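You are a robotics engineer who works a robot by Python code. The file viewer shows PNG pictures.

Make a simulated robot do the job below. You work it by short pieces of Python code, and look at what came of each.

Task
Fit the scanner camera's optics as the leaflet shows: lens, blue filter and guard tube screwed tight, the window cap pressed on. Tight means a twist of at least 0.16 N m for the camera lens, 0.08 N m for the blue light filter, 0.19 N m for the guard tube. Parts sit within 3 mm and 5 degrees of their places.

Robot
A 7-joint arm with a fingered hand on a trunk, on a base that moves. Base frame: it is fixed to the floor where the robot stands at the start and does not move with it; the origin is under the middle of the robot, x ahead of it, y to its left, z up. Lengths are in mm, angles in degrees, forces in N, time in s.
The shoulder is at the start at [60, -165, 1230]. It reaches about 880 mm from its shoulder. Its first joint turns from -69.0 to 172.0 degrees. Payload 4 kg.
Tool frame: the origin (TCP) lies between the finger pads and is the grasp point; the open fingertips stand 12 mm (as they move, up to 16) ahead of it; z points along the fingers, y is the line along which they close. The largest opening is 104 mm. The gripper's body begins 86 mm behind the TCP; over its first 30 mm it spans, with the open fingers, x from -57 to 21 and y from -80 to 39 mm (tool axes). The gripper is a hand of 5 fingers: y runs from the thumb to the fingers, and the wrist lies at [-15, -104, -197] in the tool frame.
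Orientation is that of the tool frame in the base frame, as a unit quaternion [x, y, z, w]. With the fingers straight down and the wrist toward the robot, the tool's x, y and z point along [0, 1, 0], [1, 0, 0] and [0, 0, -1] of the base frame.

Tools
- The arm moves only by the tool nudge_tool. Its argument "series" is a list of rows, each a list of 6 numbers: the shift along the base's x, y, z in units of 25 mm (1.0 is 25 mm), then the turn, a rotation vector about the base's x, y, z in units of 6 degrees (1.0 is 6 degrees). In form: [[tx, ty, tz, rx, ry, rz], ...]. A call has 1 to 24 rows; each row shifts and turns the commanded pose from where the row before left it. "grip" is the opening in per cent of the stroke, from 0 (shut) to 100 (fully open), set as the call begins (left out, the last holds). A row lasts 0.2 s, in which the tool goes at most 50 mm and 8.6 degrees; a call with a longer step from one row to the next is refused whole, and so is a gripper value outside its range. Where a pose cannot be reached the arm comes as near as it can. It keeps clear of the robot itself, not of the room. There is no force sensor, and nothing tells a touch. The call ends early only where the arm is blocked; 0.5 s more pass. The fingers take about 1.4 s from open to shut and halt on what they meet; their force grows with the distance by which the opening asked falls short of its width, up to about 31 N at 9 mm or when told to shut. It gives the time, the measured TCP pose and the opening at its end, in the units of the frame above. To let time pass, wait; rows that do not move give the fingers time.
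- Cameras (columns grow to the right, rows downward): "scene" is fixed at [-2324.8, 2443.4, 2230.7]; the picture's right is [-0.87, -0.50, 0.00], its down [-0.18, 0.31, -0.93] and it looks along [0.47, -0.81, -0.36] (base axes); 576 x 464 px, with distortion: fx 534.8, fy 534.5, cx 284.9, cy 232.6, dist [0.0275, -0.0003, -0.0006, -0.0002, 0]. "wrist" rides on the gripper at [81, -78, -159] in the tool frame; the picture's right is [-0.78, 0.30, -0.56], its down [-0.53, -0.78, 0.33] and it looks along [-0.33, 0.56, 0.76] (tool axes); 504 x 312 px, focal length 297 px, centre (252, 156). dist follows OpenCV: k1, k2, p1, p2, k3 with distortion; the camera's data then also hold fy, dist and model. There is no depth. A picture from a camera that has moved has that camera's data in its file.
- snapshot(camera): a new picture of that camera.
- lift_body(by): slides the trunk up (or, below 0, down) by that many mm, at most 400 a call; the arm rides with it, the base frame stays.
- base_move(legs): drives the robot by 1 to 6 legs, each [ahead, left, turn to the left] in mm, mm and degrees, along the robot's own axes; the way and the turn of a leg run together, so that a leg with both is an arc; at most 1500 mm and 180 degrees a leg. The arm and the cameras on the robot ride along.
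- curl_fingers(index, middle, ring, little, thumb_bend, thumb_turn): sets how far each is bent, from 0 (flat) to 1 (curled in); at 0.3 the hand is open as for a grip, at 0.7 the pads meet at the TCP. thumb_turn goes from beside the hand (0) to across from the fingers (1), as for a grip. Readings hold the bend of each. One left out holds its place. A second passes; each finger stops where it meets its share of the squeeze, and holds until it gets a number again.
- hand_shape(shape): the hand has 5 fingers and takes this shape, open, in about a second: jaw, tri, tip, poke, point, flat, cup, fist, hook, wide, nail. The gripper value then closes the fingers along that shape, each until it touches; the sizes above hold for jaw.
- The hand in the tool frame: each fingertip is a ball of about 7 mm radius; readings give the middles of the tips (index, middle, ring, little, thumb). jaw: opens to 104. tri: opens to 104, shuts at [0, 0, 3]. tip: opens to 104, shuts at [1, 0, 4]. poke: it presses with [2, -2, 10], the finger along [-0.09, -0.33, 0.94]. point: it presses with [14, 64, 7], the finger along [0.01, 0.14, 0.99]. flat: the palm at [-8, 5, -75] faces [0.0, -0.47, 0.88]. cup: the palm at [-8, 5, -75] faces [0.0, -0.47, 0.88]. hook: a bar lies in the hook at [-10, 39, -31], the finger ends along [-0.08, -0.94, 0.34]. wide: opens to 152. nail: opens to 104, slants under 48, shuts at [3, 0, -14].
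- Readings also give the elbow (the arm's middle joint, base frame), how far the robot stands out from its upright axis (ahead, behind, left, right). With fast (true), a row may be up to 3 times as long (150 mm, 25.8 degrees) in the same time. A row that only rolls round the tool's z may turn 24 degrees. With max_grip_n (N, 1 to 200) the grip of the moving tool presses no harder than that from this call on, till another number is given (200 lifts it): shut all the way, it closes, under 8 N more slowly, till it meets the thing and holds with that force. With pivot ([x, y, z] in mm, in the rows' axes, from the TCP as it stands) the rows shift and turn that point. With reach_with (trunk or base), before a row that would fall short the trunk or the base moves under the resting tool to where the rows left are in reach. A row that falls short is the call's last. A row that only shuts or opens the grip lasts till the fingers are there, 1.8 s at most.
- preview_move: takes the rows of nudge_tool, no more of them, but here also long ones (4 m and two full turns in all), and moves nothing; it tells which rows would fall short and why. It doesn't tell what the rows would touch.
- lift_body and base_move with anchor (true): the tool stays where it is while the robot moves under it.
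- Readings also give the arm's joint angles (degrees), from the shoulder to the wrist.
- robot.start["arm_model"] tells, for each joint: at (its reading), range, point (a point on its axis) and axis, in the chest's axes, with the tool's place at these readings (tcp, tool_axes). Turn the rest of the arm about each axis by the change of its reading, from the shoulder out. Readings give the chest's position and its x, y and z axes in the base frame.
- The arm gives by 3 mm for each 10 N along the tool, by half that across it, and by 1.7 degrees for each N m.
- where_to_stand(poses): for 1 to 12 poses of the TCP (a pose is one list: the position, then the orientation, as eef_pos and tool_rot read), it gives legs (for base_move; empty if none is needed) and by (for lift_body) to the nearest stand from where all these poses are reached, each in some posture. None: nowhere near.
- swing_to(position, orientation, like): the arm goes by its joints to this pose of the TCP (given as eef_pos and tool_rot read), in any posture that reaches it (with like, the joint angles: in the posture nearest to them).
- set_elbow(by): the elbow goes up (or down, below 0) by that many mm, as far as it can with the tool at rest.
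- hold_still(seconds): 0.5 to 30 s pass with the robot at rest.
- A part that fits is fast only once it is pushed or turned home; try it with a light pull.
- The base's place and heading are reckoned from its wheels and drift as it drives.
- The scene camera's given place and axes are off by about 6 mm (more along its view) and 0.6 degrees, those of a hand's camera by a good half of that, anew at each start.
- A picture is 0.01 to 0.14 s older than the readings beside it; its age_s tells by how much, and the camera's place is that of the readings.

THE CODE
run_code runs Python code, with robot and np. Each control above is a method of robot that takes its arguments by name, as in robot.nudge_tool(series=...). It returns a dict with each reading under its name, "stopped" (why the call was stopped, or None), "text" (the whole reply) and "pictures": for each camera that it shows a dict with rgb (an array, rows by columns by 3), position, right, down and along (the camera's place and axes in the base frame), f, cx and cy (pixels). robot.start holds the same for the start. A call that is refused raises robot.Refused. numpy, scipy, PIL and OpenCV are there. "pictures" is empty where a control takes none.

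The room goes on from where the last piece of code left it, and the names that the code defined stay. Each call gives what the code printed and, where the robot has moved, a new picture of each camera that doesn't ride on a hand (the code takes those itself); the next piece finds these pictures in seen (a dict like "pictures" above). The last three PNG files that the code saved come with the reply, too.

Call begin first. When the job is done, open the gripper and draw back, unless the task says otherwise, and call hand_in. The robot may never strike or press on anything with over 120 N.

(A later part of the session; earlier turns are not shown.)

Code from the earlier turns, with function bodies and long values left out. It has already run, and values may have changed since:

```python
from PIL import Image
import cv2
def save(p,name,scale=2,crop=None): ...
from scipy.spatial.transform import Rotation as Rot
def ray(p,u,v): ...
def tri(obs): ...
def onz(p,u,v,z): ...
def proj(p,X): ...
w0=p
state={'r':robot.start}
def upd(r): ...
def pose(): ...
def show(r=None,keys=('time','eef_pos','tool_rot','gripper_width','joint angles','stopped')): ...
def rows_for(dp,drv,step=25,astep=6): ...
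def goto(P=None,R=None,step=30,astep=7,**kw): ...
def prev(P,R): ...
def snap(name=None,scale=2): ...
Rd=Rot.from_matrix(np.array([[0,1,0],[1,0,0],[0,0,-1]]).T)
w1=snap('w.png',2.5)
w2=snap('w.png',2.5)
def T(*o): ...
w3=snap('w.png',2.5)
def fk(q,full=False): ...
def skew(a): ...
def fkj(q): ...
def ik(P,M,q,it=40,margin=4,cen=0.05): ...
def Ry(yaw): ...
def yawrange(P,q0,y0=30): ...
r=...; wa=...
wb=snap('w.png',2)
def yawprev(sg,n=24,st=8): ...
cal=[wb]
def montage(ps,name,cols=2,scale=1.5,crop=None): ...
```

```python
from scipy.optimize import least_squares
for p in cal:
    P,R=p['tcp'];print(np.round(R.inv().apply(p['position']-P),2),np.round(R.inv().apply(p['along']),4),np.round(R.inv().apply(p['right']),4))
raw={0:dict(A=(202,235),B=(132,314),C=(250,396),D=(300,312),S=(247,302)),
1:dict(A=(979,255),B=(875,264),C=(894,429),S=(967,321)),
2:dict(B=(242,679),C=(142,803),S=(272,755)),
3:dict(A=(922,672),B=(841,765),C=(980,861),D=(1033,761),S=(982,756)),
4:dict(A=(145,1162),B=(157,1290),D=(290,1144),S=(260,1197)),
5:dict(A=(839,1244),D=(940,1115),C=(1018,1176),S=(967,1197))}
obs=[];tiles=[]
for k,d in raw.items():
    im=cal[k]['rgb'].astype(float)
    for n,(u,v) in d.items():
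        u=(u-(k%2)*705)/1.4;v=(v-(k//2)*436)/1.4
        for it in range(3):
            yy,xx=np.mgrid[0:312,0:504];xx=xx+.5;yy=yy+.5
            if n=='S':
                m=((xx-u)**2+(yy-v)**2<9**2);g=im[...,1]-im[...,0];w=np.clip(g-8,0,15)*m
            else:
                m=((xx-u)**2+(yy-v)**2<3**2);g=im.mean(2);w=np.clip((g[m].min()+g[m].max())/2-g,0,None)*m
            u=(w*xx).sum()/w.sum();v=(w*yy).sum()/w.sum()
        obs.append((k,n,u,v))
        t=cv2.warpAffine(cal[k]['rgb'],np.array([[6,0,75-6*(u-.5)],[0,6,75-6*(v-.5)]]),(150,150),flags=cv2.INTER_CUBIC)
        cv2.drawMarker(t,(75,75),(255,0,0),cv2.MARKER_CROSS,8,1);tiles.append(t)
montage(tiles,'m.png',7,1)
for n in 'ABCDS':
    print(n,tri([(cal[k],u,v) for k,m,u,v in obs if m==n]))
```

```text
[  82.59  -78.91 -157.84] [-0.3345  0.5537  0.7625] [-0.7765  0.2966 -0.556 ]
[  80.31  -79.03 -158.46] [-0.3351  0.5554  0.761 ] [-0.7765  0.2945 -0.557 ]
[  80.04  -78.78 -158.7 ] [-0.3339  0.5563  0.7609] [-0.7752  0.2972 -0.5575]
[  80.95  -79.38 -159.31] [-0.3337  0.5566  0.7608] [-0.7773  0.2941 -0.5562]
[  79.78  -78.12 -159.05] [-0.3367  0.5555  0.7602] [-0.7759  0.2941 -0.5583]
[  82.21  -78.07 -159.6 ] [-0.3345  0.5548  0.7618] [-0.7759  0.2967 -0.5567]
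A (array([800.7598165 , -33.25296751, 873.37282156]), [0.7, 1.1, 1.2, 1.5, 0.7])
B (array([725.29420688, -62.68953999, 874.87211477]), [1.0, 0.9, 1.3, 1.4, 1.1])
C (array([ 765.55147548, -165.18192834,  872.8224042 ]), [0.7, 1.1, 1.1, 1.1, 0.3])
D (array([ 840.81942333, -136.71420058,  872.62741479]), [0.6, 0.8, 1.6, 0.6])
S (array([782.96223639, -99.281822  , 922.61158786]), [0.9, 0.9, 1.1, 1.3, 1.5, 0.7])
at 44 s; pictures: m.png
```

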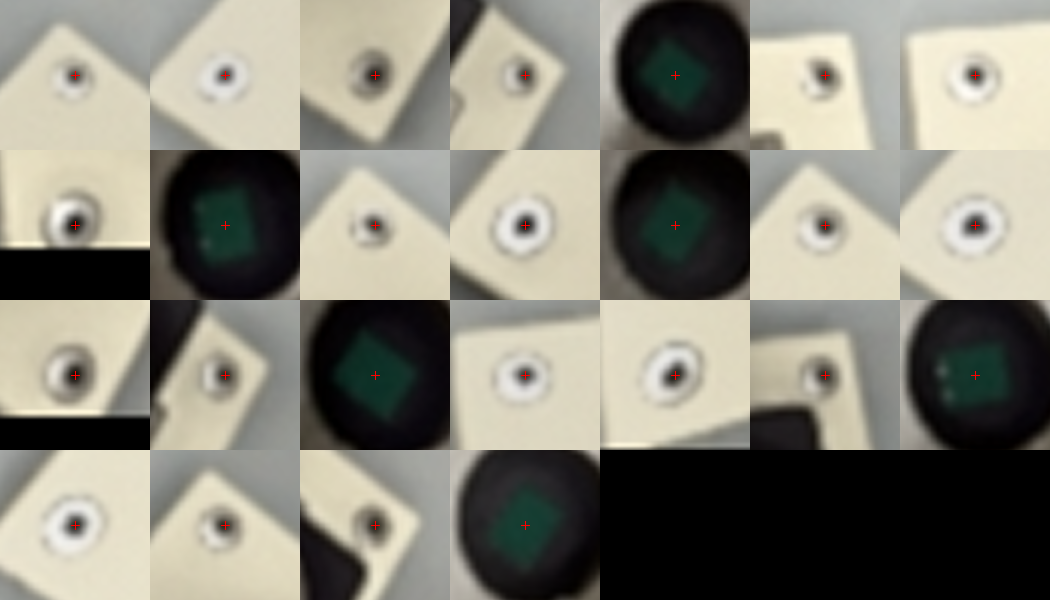

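```python
def campose(p): 
    M=np.array([p['right'],p['down'],p['along']]).T;U,_,V=np.linalg.svd(M);return np.array(p['position'],float),U@V
Cp=np.mean([p['tcp'][1].inv().apply(p['position']-p['tcp'][0]) for p in cal+[w0|{'tcp':(np.array(robot.start['eef_pos']),Rot.from_quat(robot.start['tool_rot']))},w1,w2,w3,wa]],0)
CR=Rot.from_matrix([p['tcp'][1].inv().as_matrix()@campose(p)[1] for p in cal+[w1,w2,w3,wa]]).mean().as_matrix()
print(Cp,CR)
def campose2(p):
    P,R=p['tcp'];return P+R.apply(Cp),R.as_matrix()@CR
names='ABCDS'
X0=np.array([tri([(cal[k],u,v) for k,m,u,v in obs if m==n])[0] for n in names])
def fit(cp):
    def res(x):
        dt=x[:3];dR=Rot.from_rotvec(x[3:6],degrees=True).as_matrix();X=x[6:].reshape(-1,3);e=[]
        for k,n,u,v in obs:
            o,M=cp(cal[k]);o=o+M@dt;M=M@dR
            d=M.T@(X[names.index(n)]-o)
            e+=[252+296.7*d[0]/d[2]-u,156+296.7*d[1]/d[2]-v]
        return np.r_[np.array(e)/0.5,dt/3.5,x[3:6]/0.35]
    o=least_squares(res,np.r_[np.zeros(6),X0.ravel()])
    print(np.round(o.x[:6],2),np.round(o.x[6:].reshape(-1,3),1),np.sqrt(np.mean(o.fun[:-6]**2))*.5)
    print(np.round(np.sqrt(np.diag(np.linalg.inv(o.jac.T@o.jac))),2))
    print(np.round(o.fun[:-6].reshape(-1,2).T*.5,1))
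    return o.x
xa=fit(campose);xb=fit(campose2)
```

```text
[  80.79521048  -78.30240921 -159.12380644] [[-0.77640291 -0.53410249 -0.33456397]
 [ 0.29576587 -0.77754904  0.55492345]
 [-0.55652589  0.33189158  0.76166063]]
[-0.73 -3.27 -5.05 -0.47  0.24  0.4 ] [[ 802.3  -31.4  869. ]
 [ 724.   -60.7  870.8]
 [ 764.3 -166.4  869.2]
 [ 842.3 -138.1  868.6]
 [ 783.1  -98.9  919.9]] 0.7497697038994764
[2.63 1.52 2.87 0.24 0.21 0.3  0.62 0.99 5.62 0.83 0.76 5.63 0.54 0.92
 5.55 0.93 0.78 5.57 0.23 0.23 5.05]
[[ 0.7  0.8  0.5  0.7  1.1 -0.7 -0.7 -0.7 -0.5 -0.7 -0.9 -0.7  1.2  1.7
   0.7  0.6  1.4 -1.7 -1.5 -1.4 -1.8  0.6  0.4  0.2  0.7]
 [ 0.1  0.3 -0.1  0.4  0.1  0.2 -0.4 -0.8 -0.3 -0.7  0.2  0.2  0.1 -0.1
  -0.8  0.1 -0.3 -0.1  0.4  0.   0.1  0.1  0.2  0.6  0.6]]
[-0.93 -0.67 -1.51 -0.26 -0.87 -0.15] [[ 801.2  -29.   856.8]
 [ 722.2  -60.2  856.6]
 [ 764.7 -168.3  856.7]
 [ 843.7 -137.2  856.2]
 [ 782.9  -98.6  909.8]] 0.30819987524495224
[2.6  1.52 2.91 0.24 0.21 0.3  0.62 1.01 5.66 0.85 0.76 5.67 0.54 0.94
 5.57 0.96 0.79 5.61 0.24 0.23 5.05]
[[-0.5 -0.6 -0.3 -0.2 -0.3 -0.1 -0.2 -0.5 -0.2  0.2  0.2  0.3  0.4  0.5
   0.1  0.1  0.4  0.2 -0.   0.3 -0.  -0.2 -0.2  0.5 -0. ]
 [ 0.1  0.5  0.5  0.2  0.2 -0.   0.2 -0.4  0.  -0.2  0.5  0.3 -0.3 -0.4
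  -0.6 -0.4 -0.3  0.3 -0.2  0.2  0.4 -0.1 -0.1 -0.3 -0.1]]
at 44 s; pictures: none, as the robot has not moved
```

```python
def settle():
    return upd(robot.hold_still(seconds=0.5))
def tilt(rx,ry,yaw): return Rot.from_euler('z',22,degrees=True)*Rot.from_rotvec([rx,ry,0],degrees=True)*Rot.from_euler('z',yaw-22,degrees=True)*Rd
def aim(R,X,uv,dist):
    # TCP position so that X shows at pixel uv at distance dist
    d=np.array([(uv[0]-252)/296.7,(uv[1]-156)/296.7,1]);d/=np.linalg.norm(d)
    return np.array(X,float)-R.apply(Cp+CR@d*dist)
Mc=np.array([783,-99,900.])
plan=[(tilt(0,-30,0),(150,130),300),(tilt(25,0,20),(150,150),300),(tilt(-30,0,20),(130,130),300),(tilt(0,20,30),(130,180),300),(tilt(0,0,30),(130,200),420),(tilt(0,-20,40),(120,80),330)]
for R,uv,d in plan:
    P=aim(R,Mc,uv,d);print(np.round(P),np.round(P+R.apply(Cp)),np.round(P+R.apply([0,60,5])),prev(P,R).split('\n')[0])
```

```text
[ 678. -188.  942.] [ 531. -135. 1059.] [ 733. -190.  966.] every row is in reach
[ 769. -216.  973.] [ 696. -236. 1152.] [ 824. -193.  967.] every row is in reach
[ 732. -143. 1036.] [ 606.  -31. 1132.] [ 790. -125. 1033.] every row is in reach
[ 834. -151. 1020.] [ 781.  -98. 1200.] [ 881. -123.  995.] every row is in reach
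[ 767. -160. 1141.] [ 659. -129. 1300.] [ 819. -130. 1136.] every row is in reach
[ 751. -274.  985.] [ 594. -281. 1100.] [ 795. -236.  999.] every row is in reach
at 44 s; pictures: scene
```

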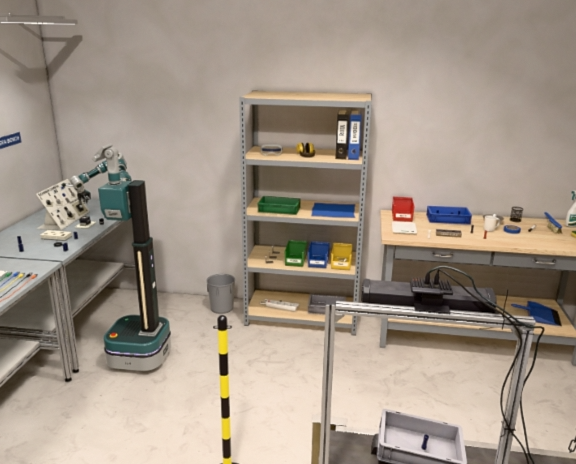

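```python
plan[0]=(tilt(0,-30,0),(150,170),370)
goto([783,-101,1040],Ry(10))
for R,uv,d in plan:
    P=aim(R,Mc,uv,d);goto(P,R);settle();show();cal.append(snap())
montage(cal[6:],'m.png',2,1.4)
```

```text
{'time': 50.0, 'eef_pos': [656.6, -168.9, 1015.5], 'tool_rot': [0.683, 0.693, 0.213, 0.088], 'gripper_width': 74.8, 'joint angles': [-45.9, 33.2, 53.2, 144.3, 42.3, -53.8, 30.4], 'stopped': None}
{'time': 52.3, 'eef_pos': [769.8, -216.2, 974.1], 'tool_rot': [0.559, 0.8, 0.119, -0.182], 'gripper_width': 74.8, 'joint angles': [-37.1, 72.5, 39.1, 91.2, 105.5, -58.2, -8.1], 'stopped': None}
{'time': 55.4, 'eef_pos': [731.0, -144.0, 1036.4], 'tool_rot': [0.555, 0.791, -0.14, 0.217], 'gripper_width': 74.8, 'joint angles': [-46.2, 88.2, 43.2, 134.1, 40.1, -80.1, 39.3], 'stopped': None}
{'time': 57.6, 'eef_pos': [835.3, -149.8, 1018.6], 'tool_rot': [0.491, 0.853, -0.138, -0.107], 'gripper_width': 74.8, 'joint angles': [-52.7, 110.9, 41.4, 81.8, 107.8, -62.0, -2.8], 'stopped': None}
{'time': 59.5, 'eef_pos': [765.6, -159.6, 1143.9], 'tool_rot': [0.5, 0.866, 0.002, 0.003], 'gripper_width': 74.8, 'joint angles': [-25.4, 84.5, 50.0, 108.3, 88.0, -77.8, 6.6], 'stopped': None}
{'time': 62.0, 'eef_pos': [750.9, -275.0, 982.5], 'tool_rot': [0.416, 0.892, 0.126, 0.119], 'gripper_width': 74.8, 'joint angles': [-29.7, 48.8, 53.6, 101.6, 89.8, -63.7, -45.5], 'stopped': None}
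at 62 s; pictures: scene, m.png
```

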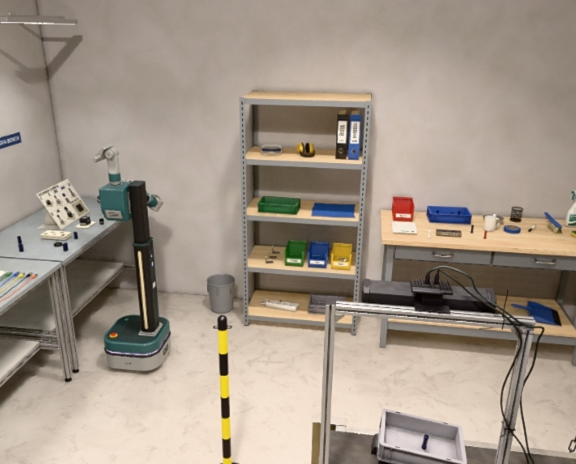

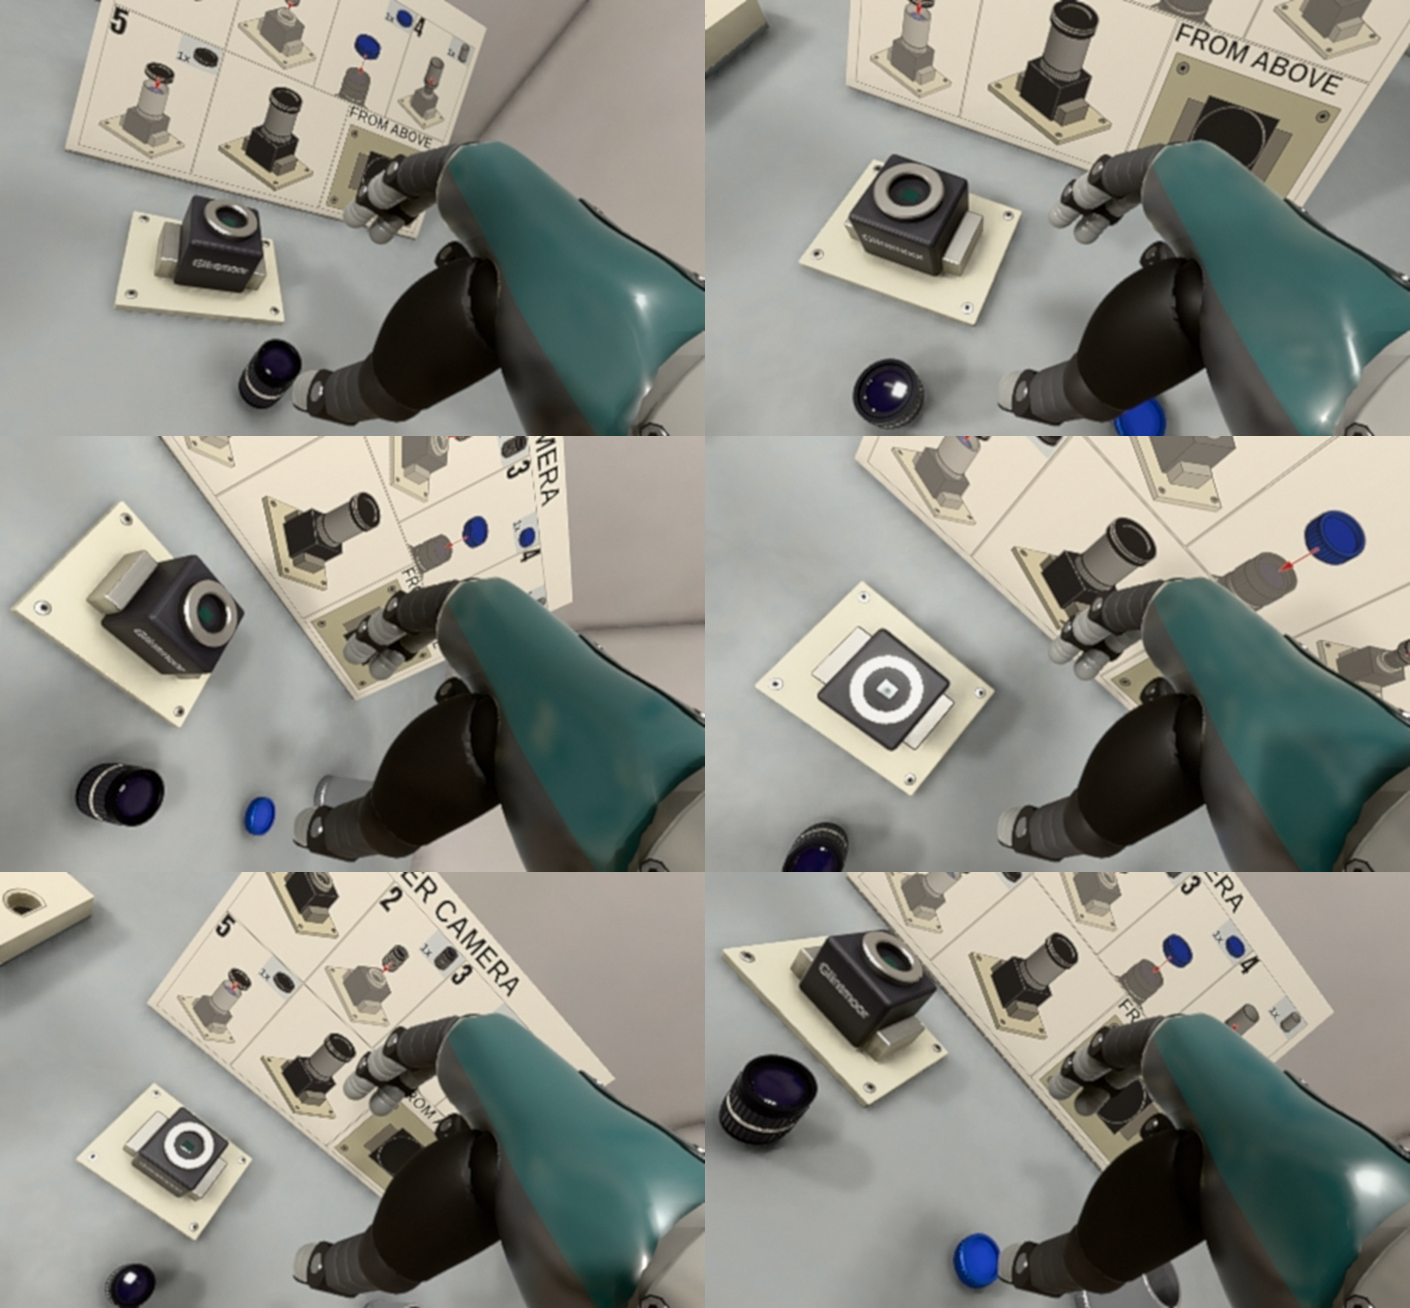

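```python
raw2={6:dict(A=(144,218),B=(131,293),C=(275,310)),
7:dict(B=(818,254),C=(967,307),D=(1007,215)),
8:dict(A=(127,518),B=(42,607),C=(178,711)),
9:dict(A=(864,597),B=(777,684),C=(910,779),D=(980,692)),
10:dict(A=(154,1091),B=(93,1156),C=(193,1226),D=(241,1159)),
11:dict(B=(747,956),C=(870,1087),D=(938,1049))}
yy,xx=np.mgrid[0:312,0:504];xx=xx+.5;yy=yy+.5
tiles=[]
for k,d in raw2.items():
    im=cal[k]['rgb'].astype(float)
    for n,(u,v) in d.items():
        u=(u-(k%2)*705)/1.4;v=(v-((k-6)//2)*436)/1.4
        for it in range(3):
            m=((xx-u)**2+(yy-v)**2<2.5**2);g=im.mean(2);w=np.clip((g[m].min()+g[m].max())/2-g,0,None)*m
            u=(w*xx).sum()/w.sum();v=(w*yy).sum()/w.sum()
        obs.append((k,n,u,v))
xa=fit(campose);xb=fit(campose2)
# per-view free pose
def res(x):
    dt=x[:3];dR=Rot.from_rotvec(x[3:6],degrees=True).as_matrix();X=x[6:21].reshape(-1,3);V=x[21:].reshape(-1,6);e=[]
    cams=[]
    for k,p in enumerate(cal):
        P,R=p['tcp'];P=P+V[k,:3];R=Rot.from_rotvec(V[k,3:],degrees=True)*R
        o=P+R.apply(Cp);M=R.as_matrix()@CR;cams.append((o+M@dt,M@dR))
    for k,n,u,v in obs:
        o,M=cams[k];d=M.T@(X[names.index(n)]-o)
        e+=[252+296.7*d[0]/d[2]-u,156+296.7*d[1]/d[2]-v]
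    return np.r_[np.array(e)/0.2,dt/3.5,x[3:6]/0.35,(V/np.array([.4,.4,.4,.07,.07,.07])).ravel()]
o=least_squares(res,np.r_[xb,np.zeros(6*len(cal))])
print(np.round(o.x[:6],2),np.round(o.x[6:21].reshape(-1,3),1));print(np.round(o.x[21:].reshape(-1,6),2))
print(np.round(np.sqrt(np.diag(np.linalg.inv(o.jac.T@o.jac)))[:21],2), np.sqrt(np.mean(o.fun[:2*len(obs)]**2))*.2)
xc=o.x
```

```text
[-0.93 -0.89 -1.67 -0.2   0.07  0.37] [[ 801.5  -31.9  869.4]
 [ 724.5  -61.1  869.7]
 [ 764.6 -165.8  869.3]
 [ 841.5 -136.8  869.7]
 [ 783.   -99.1  919.3]] 0.762610875614869
[0.64 0.66 0.57 0.11 0.11 0.09 0.29 0.24 0.62 0.24 0.23 0.42 0.23 0.19
 0.46 0.32 0.27 0.63 0.23 0.21 0.74]
[[ 0.5  0.7  0.7  0.8  1.  -0.8 -0.9 -0.7 -0.6 -0.8 -0.9 -0.9  1.   1.4
   0.9  0.9  1.4 -2.  -2.  -1.4 -1.8  0.7  0.4  0.4  0.7  0.2  0.5  0.1
  -1.3 -0.7 -0.6  0.   0.3 -0.   1.5  1.7  1.1  0.8 -0.2  0.  -0.6 -0.5
  -0.5 -0.6 -0.1]
 [ 0.1  0.2 -0.  -0.1  0.1 -0.1 -0.3 -0.7 -0.4 -0.5  0.1  0.1 -0.1 -0.3
  -0.7 -0.5 -0.5  0.2  0.4 -0.1  0.   0.6  0.5  0.6  0.4 -0.5 -0.4 -0.5
   0.4  0.3  0.4 -0.9 -0.9 -0.9  1.5  1.3  0.5  0.9  0.3 -0.2 -0.6 -0.2
   0.   0.4  0.1]]
[ 1.5  -1.24 -1.16 -0.23 -0.41  0.25] [[ 801.1  -31.6  870.4]
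 [ 724.5  -61.   870.5]
 [ 764.6 -165.7  870.3]
 [ 841.2 -136.2  870.4]
 [ 782.9  -98.8  920.9]] 0.48529353815865767
[0.64 0.66 0.57 0.11 0.11 0.09 0.29 0.24 0.63 0.24 0.23 0.42 0.22 0.19
 0.46 0.31 0.27 0.63 0.23 0.21 0.75]
[[-1.2 -1.4 -1.3 -1.  -1.1 -0.2 -0.2 -0.6 -0.3  0.3  0.2  0.2  0.6  0.4
   0.3  0.5  0.8  0.1 -0.3  0.2  0.1 -0.4 -0.2  0.4 -0.  -0.3 -0.5 -0.2
   0.9  0.8  0.5 -0.2 -0.   0.1  0.4  0.6  0.6  0.3  0.6  0.9  0.2  0.1
  -0.3 -0.4 -0.1]
 [ 0.1  0.1  0.3  0.1  0.1  0.1  0.  -0.3  0.1 -0.3  0.2  0.2 -0.5 -0.6
  -0.3 -0.5 -0.4  0.4  0.2  0.3  0.4  0.   0.   0.  -0.2 -1.1 -0.8 -0.8
   0.4  0.2  0.3  0.3  0.5 -0.   0.4  0.6  0.2  0.1  0.8  0.3  0.1  0.3
  -0.5 -0.2 -0.6]]
[-0.04 -0.89 -2.35 -0.15 -0.09  0.28] [[ 801.2  -31.5  870.6]
 [ 724.5  -60.9  870.4]
 [ 764.5 -165.8  870.4]
 [ 841.3 -136.5  870.5]
 [ 782.8  -98.7  920.3]]
[[-0.89  0.53 -0.3   0.04  0.09  0.01]
 [-0.15  0.11 -0.36  0.01  0.01 -0.03]
 [ 0.09  0.13  0.22  0.02 -0.    0.03]
 [ 0.58  0.11  0.39  0.02 -0.04 -0.04]
 [-0.19 -0.07 -0.08 -0.02 -0.01 -0.04]
 [ 0.15  0.11  0.29  0.    0.   -0.  ]
 [ 0.1   0.6   0.45  0.07 -0.05  0.05]
 [ 0.3  -0.58 -0.23 -0.05 -0.01  0.01]
 [ 0.05 -0.27 -0.02 -0.03 -0.    0.01]
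 [ 0.22 -0.45  0.02 -0.04 -0.02  0.05]
 [-0.07 -0.27 -0.5  -0.06  0.02 -0.02]
 [-0.19  0.05  0.12  0.03  0.    0.01]]
[0.73 0.62 0.85 0.11 0.12 0.12 0.31 0.31 0.59 0.29 0.29 0.53 0.25 0.24
 0.52 0.28 0.27 0.57 0.22 0.22 0.62] 0.10380508774755051
at 62 s; pictures: none, as the robot has not moved
```

```python
DT=xc[:3].copy();DR=Rot.from_rotvec(xc[3:6],degrees=True).as_matrix()
Cp2=Cp+CR@DT;CR2=CR@DR
def fix(p,v=None):
    P,R=p['tcp']
    if v is not None: P=P+v[:3];R=Rot.from_rotvec(v[3:],degrees=True)*R
    M=R.as_matrix()@CR2
    q=dict(p);q.update(position=P+R.apply(Cp2),right=M[:,0],down=M[:,1],along=M[:,2]);return q
calf=[fix(p,xc[21:].reshape(-1,6)[k]) for k,p in enumerate(cal)]
def shot(name=None,scale=2):
    return fix(snap(name,scale))
def circ(c,r,n=72,R=None):
    a=np.linspace(0,2*np.pi,n,endpoint=False);d=np.c_[r*np.cos(a),r*np.sin(a),0*a]
    if R is not None:d=R.apply(d)
    return np.array(c,float)+d
def zoom(p,X,half=40,size=400,circs=(),pts=(),gamma=1.0):
    u,v=proj(p,X);k=size/(2*half)
    im=p['rgb']
    if gamma!=1: im=(255*(im/255.)**gamma).astype(np.uint8)
    t=cv2.warpAffine(im,np.array([[k,0,size/2-.5-k*(u-.5)],[0,k,size/2-.5-k*(v-.5)]]),(size,size),flags=cv2.INTER_CUBIC)
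    cols=[(255,0,0),(0,255,0),(255,255,0),(0,255,255),(255,0,255),(255,128,0)]
    for i,c in enumerate(circs):
        C=circ(*c) if isinstance(c,tuple) else c
        for a,b in (proj(p,C)-[u,v])*k+size/2-.5: cv2.circle(t,(int(round(a)),int(round(b))),1,cols[i%6],-1)
    for Y in pts:
        a,b=(proj(p,Y)-[u,v])*k+size/2-.5;cv2.drawMarker(t,(int(round(a)),int(round(b))),(255,0,255),cv2.MARKER_CROSS,10,1)
    return t
from scipy.ndimage import map_coordinates,gaussian_filter
def edgefit(views,c,r,sign=0,w=2.0,it=4,fixz=False,fixr=False,chan=None,verbose=True):
    x=np.r_[c,r].astype(float)
    for k in range(it):
        E=[]
        for p in views:
            g=p['rgb'].astype(float).mean(2) if chan is None else chan(p['rgb'].astype(float))
            C=proj(p,circ(x[:3],x[3],48));t=np.roll(C,-1,0)-np.roll(C,1,0);nrm=np.c_[t[:,1],-t[:,0]];nrm/=np.linalg.norm(nrm,axis=1)[:,None]
            nrm*=np.sign(((C-C.mean(0))*nrm).sum(1))[:,None]
            ss=np.arange(-w,w+.01,.1)
            Q=C[:,None]+nrm[:,None]*ss[None,:,None]
            f=lambda Q:map_coordinates(g,[Q[...,1]-.5,Q[...,0]-.5],order=3,mode='nearest')
            G=f(Q+nrm[:,None]*.5)-f(Q-nrm[:,None]*.5)
            G=abs(G) if sign==0 else G*sign
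            j=G.argmax(1);gm=G.max(1);ok=(j>0)&(j<len(ss)-1)&(gm>6)
            E.append((p,Q[np.arange(48),j],nrm,ok))
        def rs(y):
            y=y.copy()
            if fixz:y[2]=c[2]
            if fixr:y[3]=r
            return np.concatenate([((proj(p,circ(y[:3],y[3],48))-Q)*n).sum(1)[ok] for p,Q,n,ok in E])
        o=least_squares(rs,x,loss='soft_l1',f_scale=.3);x=o.x
        if fixz:x[2]=c[2]
        if fixr:x[3]=r
    if verbose:print('circle',np.round(x,2),'n',len(o.fun),'med',round(float(np.median(abs(o.fun))),2))
    return x
vs=[calf[i] for i in (0,1,2,3,4,5,9,10)]
ro=edgefit(vs,[782.8,-98.7,926],20,-1,w=3)
ri=edgefit(vs,[782.8,-98.7,926],13,1,w=3)
montage([zoom(calf[i],[783,-99,915],45,450,[(ro[:3],ro[3]),(ri[:3],ri[3])],gamma=.7) for i in(3,6,7,8,9,11)],'m.png',3,1)
L=tri([(calf[6],277/1.4,361/1.4),(calf[7],(886-705)/1.4,387/1.4),(calf[8],137/1.4,(795-436)/1.4),(calf[11],(782-705)/1.4,(1080-872)/1.4),(calf[2],72/1.4,(708-436)/1.4)]);print(L)
montage([zoom(calf[i],L[0]-[0,0,15],45,450,[(L[0],17)],gamma=.5) for i in(2,6,7,8,10,11)],'m2.png',3,1)
```

```text
circle [782.73 -98.69 927.02  21.3 ] n 384 med 0.2
circle [782.91 -98.49 926.11  12.83] n 384 med 0.2
(array([ 695.46446752, -172.13595611,  901.2412326 ]), [0.9, 0.7, 0.5, 1.3, 2.2])
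at 62 s; pictures: m.png, m2.png
```

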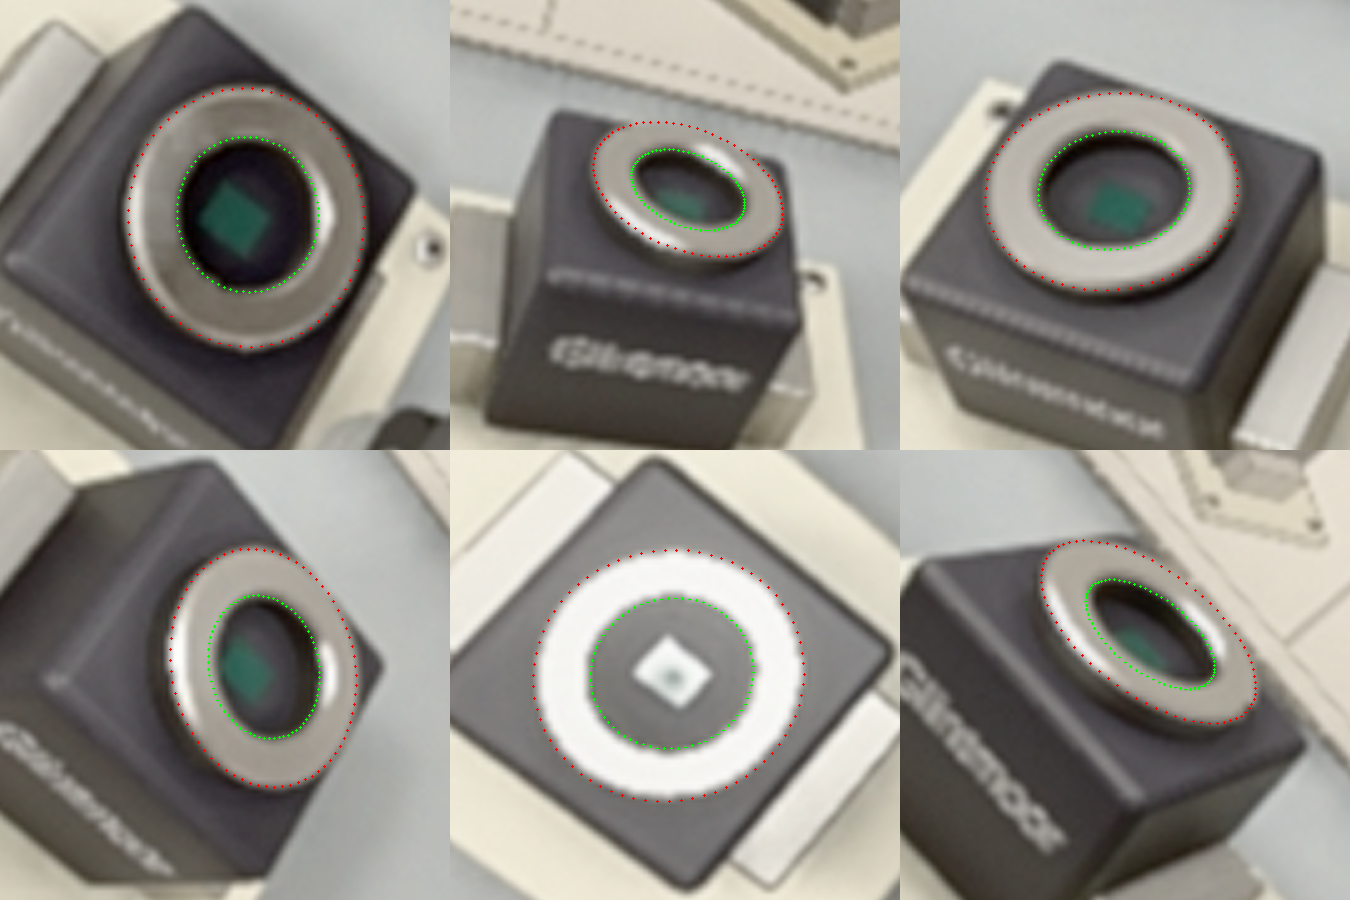

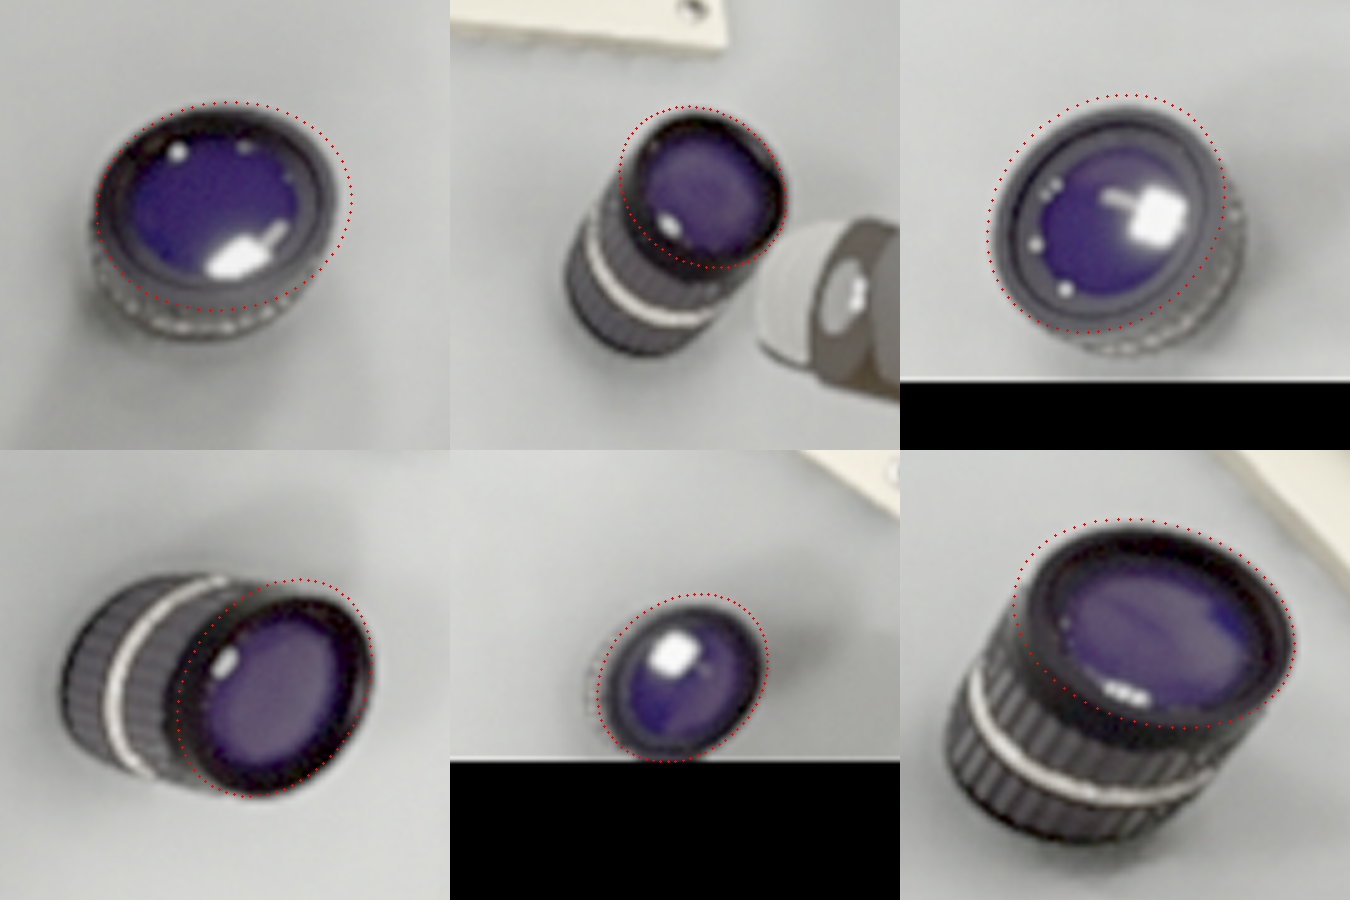

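```python
print(state['r']['elbow'])
Fc=np.array([785,-302,868.]);Tc=np.array([880,-382,895.]);Lc=np.array([695.5,-172,882.])
plan=[(Ry(30),Fc,(150,160),330),(tilt(0,-25,10),Tc,(170,120),330),(Ry(-30),Tc,(170,130),330),(Ry(60),Tc,(170,220),290),(Ry(-20),Fc,(180,230),290)]
for R,X,uv,d in plan:
    P=aim(R,X,uv,d);print(np.round(P),np.round(P+R.apply(Cp)),np.round(P+R.apply([0,50,5])),np.round(P+R.apply([0,-50,5])))
```

```text
[315.8, -353.0, 1040.1]
[ 762. -382. 1008.] [ 654. -351. 1167.] [ 805. -357. 1003.] [ 719. -407. 1003.]
[ 755. -477.  954.] [ 607. -434. 1073.] [ 802. -469.  970.] [ 712. -483.  929.]
[ 770. -385. 1017.] [ 743. -276. 1176.] [ 814. -410. 1012.] [ 727. -360. 1012.]
[ 892. -395. 1006.] [ 782. -422. 1165.] [ 917. -351. 1001.] [ 867. -438. 1001.]
[ 783. -306.  977.] [ 737. -203. 1136.] [ 830. -323.  972.] [ 736. -289.  972.]
at 62 s; pictures: none, as the robot has not moved
```

```python
V=[]
goto([755,-300,1020],Ry(30))
for R,X,uv,d in plan:
    P=aim(R,X,uv,d);goto(P,R);settle();show(keys=('eef_pos','joint angles','elbow','stopped'));V.append(shot())
montage(V,'m.png',2,1.4)
```

```text
{'eef_pos': [760.6, -380.8, 1006.3], 'joint angles': [-32.1, 66.0, 56.6, 81.6, 87.4, -77.2, -36.5], 'elbow': [370.9, -381.8, 1118.7], 'stopped': None}
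{'eef_pos': [756.6, -475.8, 954.2], 'joint angles': [-24.6, 49.1, 64.6, 70.8, 91.2, -61.9, -49.5], 'elbow': [331.3, -348.5, 1035.3], 'stopped': None}
{'eef_pos': [769.6, -386.6, 1015.8], 'joint angles': [-33.7, 65.9, 53.2, 99.3, 48.2, -80.5, 38.9], 'elbow': [368.5, -382.4, 1119.4], 'stopped': None}
{'eef_pos': [880.2, -395.7, 1009.1], 'joint angles': [80.4, 56.6, 53.3, 10.6, -8.2, -93.0, -90.4], 'elbow': [574.3, -273.8, 1212.4], 'stopped': None}
{'eef_pos': [778.6, -302.7, 975.7], 'joint angles': [47.1, 7.1, 65.4, 106.6, -22.1, -96.5, -39.3], 'elbow': [560.0, -30.5, 1006.2], 'stopped': None}
at 80 s; pictures: scene, m.png
```

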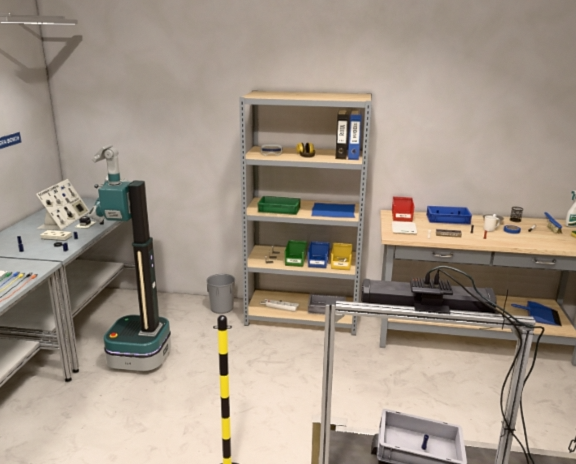

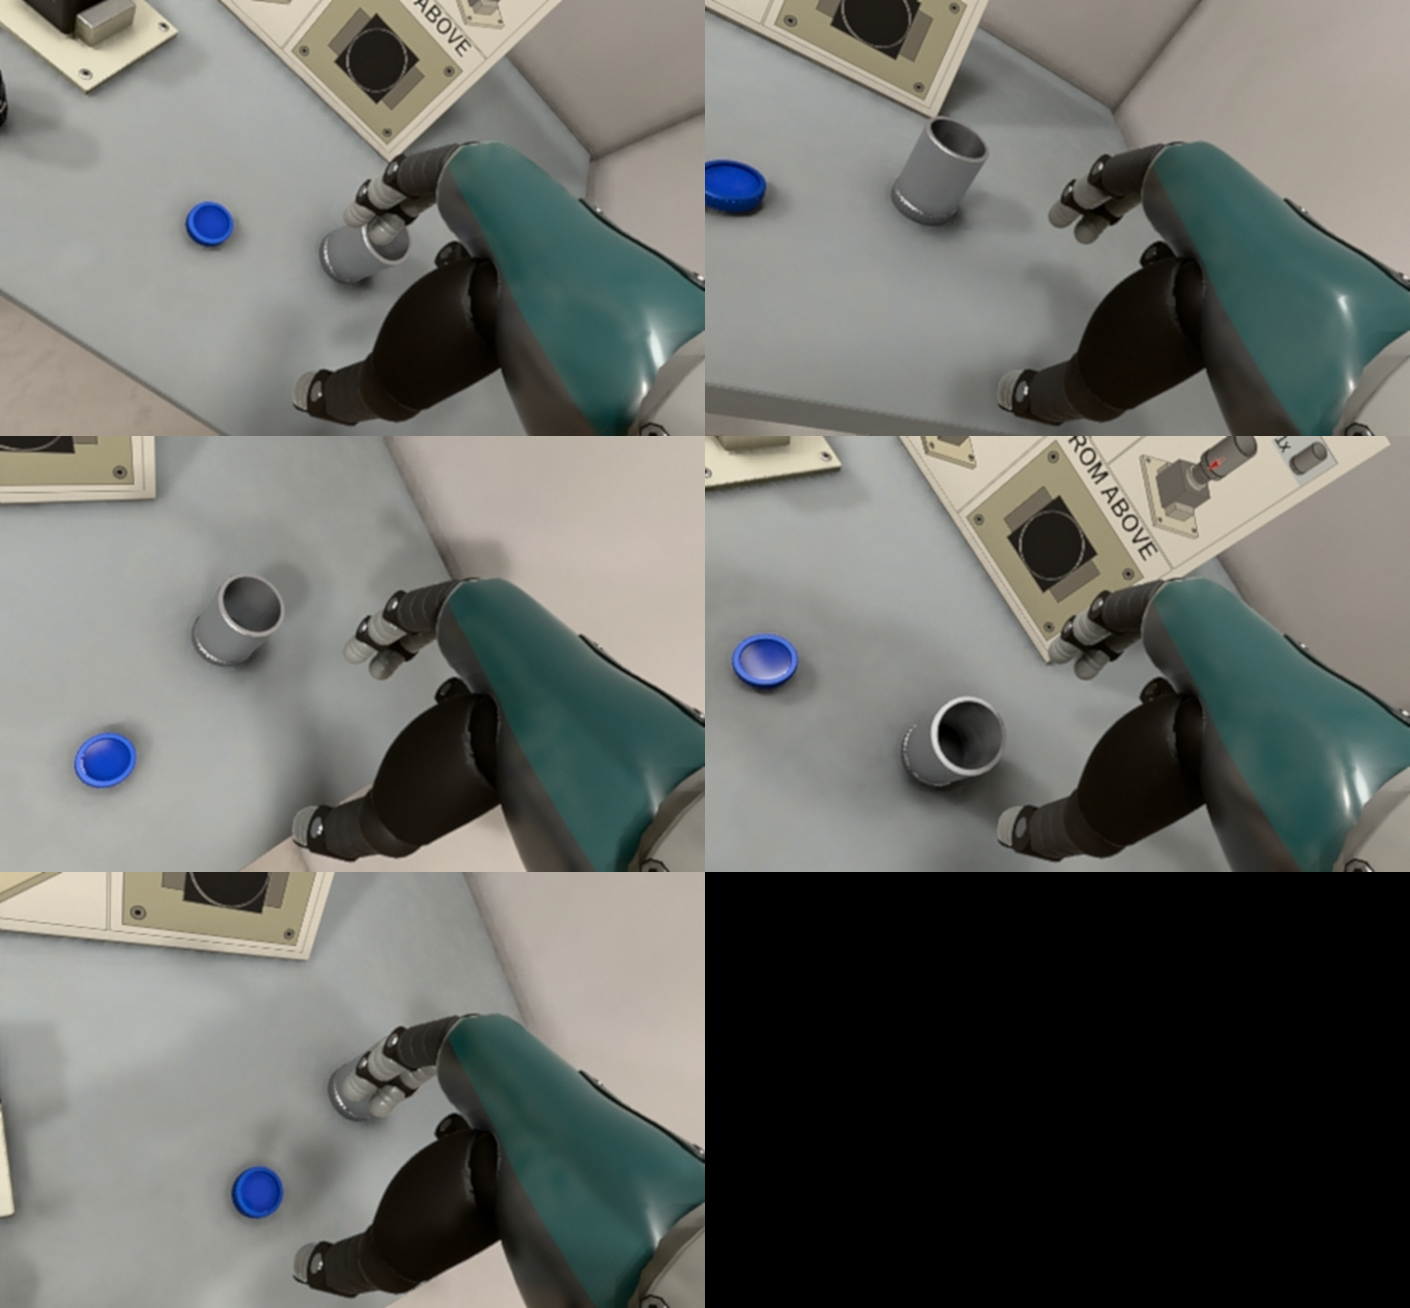

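```python
goto([760,-300,1080],Ry(-10));goto([690,-280,1150],Ry(0));show(keys=('eef_pos','joint angles','elbow','stopped'))
print(state['r']['text'])
```

```text
{'eef_pos': [687.7, -279.0, 1151.6], 'joint angles': [87.5, 7.4, 66.9, 118.5, -59.0, -115.9, -88.6], 'elbow': [634.1, 1.1, 1229.3], 'stopped': None}
time: 83.2
eef_pos: [687.7, -279.0, 1151.6]
tool_rot: [0.707, 0.708, -0.003, 0.001]
gripper_width: 74.9
shape: tri
bend: [0.42, 0.42, 0.95, 0.96, 0.41, 0.99]
fingertips: [[8.8, 43.2, 4.1], [-8.2, 44.4, 3.8], [-24.3, -6.6, -56.1], [-36.0, -8.1, -62.1], [-0.2, -44.3, 3.4]]
joint angles: [87.5, 7.4, 66.9, 118.5, -59.0, -115.9, -88.6]
elbow: [634.1, 1.1, 1229.3]
joints allow a turn about the tool's z of: [230.0, -130.0]
trunk travel left (down, up): [-724.0, 186.0]
robot x, y, heading: [188.6, 62.2, 22.2]
stands out: [468.0, 240.0, 240.0, 571.0]
chest position: [191.3, 61.3, 1236.9]
chest axes: [[0.9278, 0.373, -0.0023], [-0.373, 0.9278, 0.003], [0.0033, -0.0019, 1.0]]
at 83 s; pictures: scene
```

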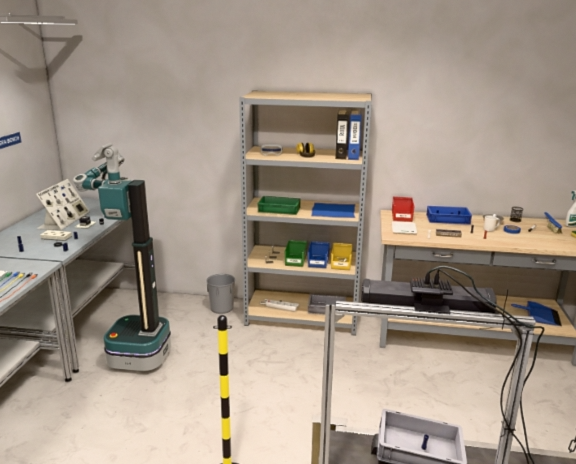

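```python
def chest():
    r=state['r'];return np.array(r['chest position']),np.array(r['chest axes']).T
def ikb(P,R,q,**kw):
    c,A=chest();return ik(A.T@(np.array(P,float)-c),A.T@R.as_matrix(),q,80,**kw)
def simswing(q1):
    c,A=chest();q0=np.array(state['r']['joint angles'])
    for t in np.linspace(0,1,9):
        P,M,J,pts=fkj(q0+(q1-q0)*t);print(np.round(A@P+c),np.round(A@pts[3]+c),np.round(A@pts[5]+c))
qt,ok=ikb([700,-230,1150],Ry(20),[-20,100,30,110,95,-60,10]);print(np.round(qt),ok);simswing(qt)
```

```text
[  -9.   64.   55.  116.   76. -103.    5.] True
[ 685. -276. 1154.] [6.39e+02 1.00e+00 1.23e+03] [ 580. -290. 1351.]
[ 694. -331. 1142.] [ 637.  -44. 1163.] [ 573. -310. 1330.]
[ 699. -376. 1148.] [ 619.  -94. 1106.] [ 563. -327. 1319.]
[ 704. -403. 1165.] [ 587. -146. 1063.] [ 554. -338. 1318.]
[ 713. -405. 1185.] [ 547. -199. 1037.] [ 550. -342. 1324.]
[ 724. -384. 1198.] [ 505. -250. 1031.] [ 553. -338. 1335.]
[ 730. -342. 1196.] [ 466. -295. 1042.] [ 564. -326. 1346.]
[ 724. -288. 1178.] [ 434. -333. 1068.] [ 583. -306. 1351.]
[ 700. -230. 1150.] [ 414. -361. 1105.] [ 607. -280. 1347.]
at 83 s; pictures: none, as the robot has not moved
```

```python
r=upd(robot.swing_to(position=[700,-230,1150],orientation=list(Ry(20).as_quat()),like=list(map(float,qt))));show(keys=('eef_pos','joint angles','elbow','stopped','chest position'))
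r=upd(robot.set_elbow(by=220));show(keys=('eef_pos','joint angles','elbow','stopped','chest position'))
Ft=tri([(V[0],210/1.4,222/1.4),(V[2],106/1.4,(759-436)/1.4),(V[3],(765-705)/1.4,(659-436)/1.4),(V[4],260/1.4,(1192-872)/1.4)]);print(Ft)
Tt=tri([(V[1],(958-705)/1.4,139/1.4),(V[2],251/1.4,(604-436)/1.4),(V[3],(968-705)/1.4,(736-436)/1.4)]);print(Tt)
montage([zoom(p,Ft[0],30,450,[(Ft[0],16)],gamma=.7) for p in V+[calf[11]]],'m.png',3,1)
montage([zoom(p,Tt[0]-[0,0,30],55,450,[(Tt[0],22)],gamma=.9) for p in V[:4]],'m2.png',2,1.3)
```

```text
{'eef_pos': [699.3, -229.7, 1150.1], 'joint angles': [-23.9, 68.5, 64.2, 116.2, 80.4, -96.1, 7.9], 'elbow': [393.9, -378.1, 1133.6], 'stopped': None, 'chest position': [189.5, 59.7, 1236.9]}
{'eef_pos': [699.4, -231.4, 1150.4], 'joint angles': [-63.1, 71.0, 91.0, 116.5, 88.1, -81.1, 9.1], 'elbow': [350.4, -404.8, 1199.9], 'stopped': None, 'chest position': [189.7, 59.7, 1239.8]}
(array([ 781.45148043, -300.67005415,  872.93410981]), [0.6, 0.2, 0.5, 0.2])
(array([ 875.3093199 , -380.50938902,  926.49049361]), [0.7, 0.8, 1.3])
at 91 s; pictures: scene, m.png, m2.png
```

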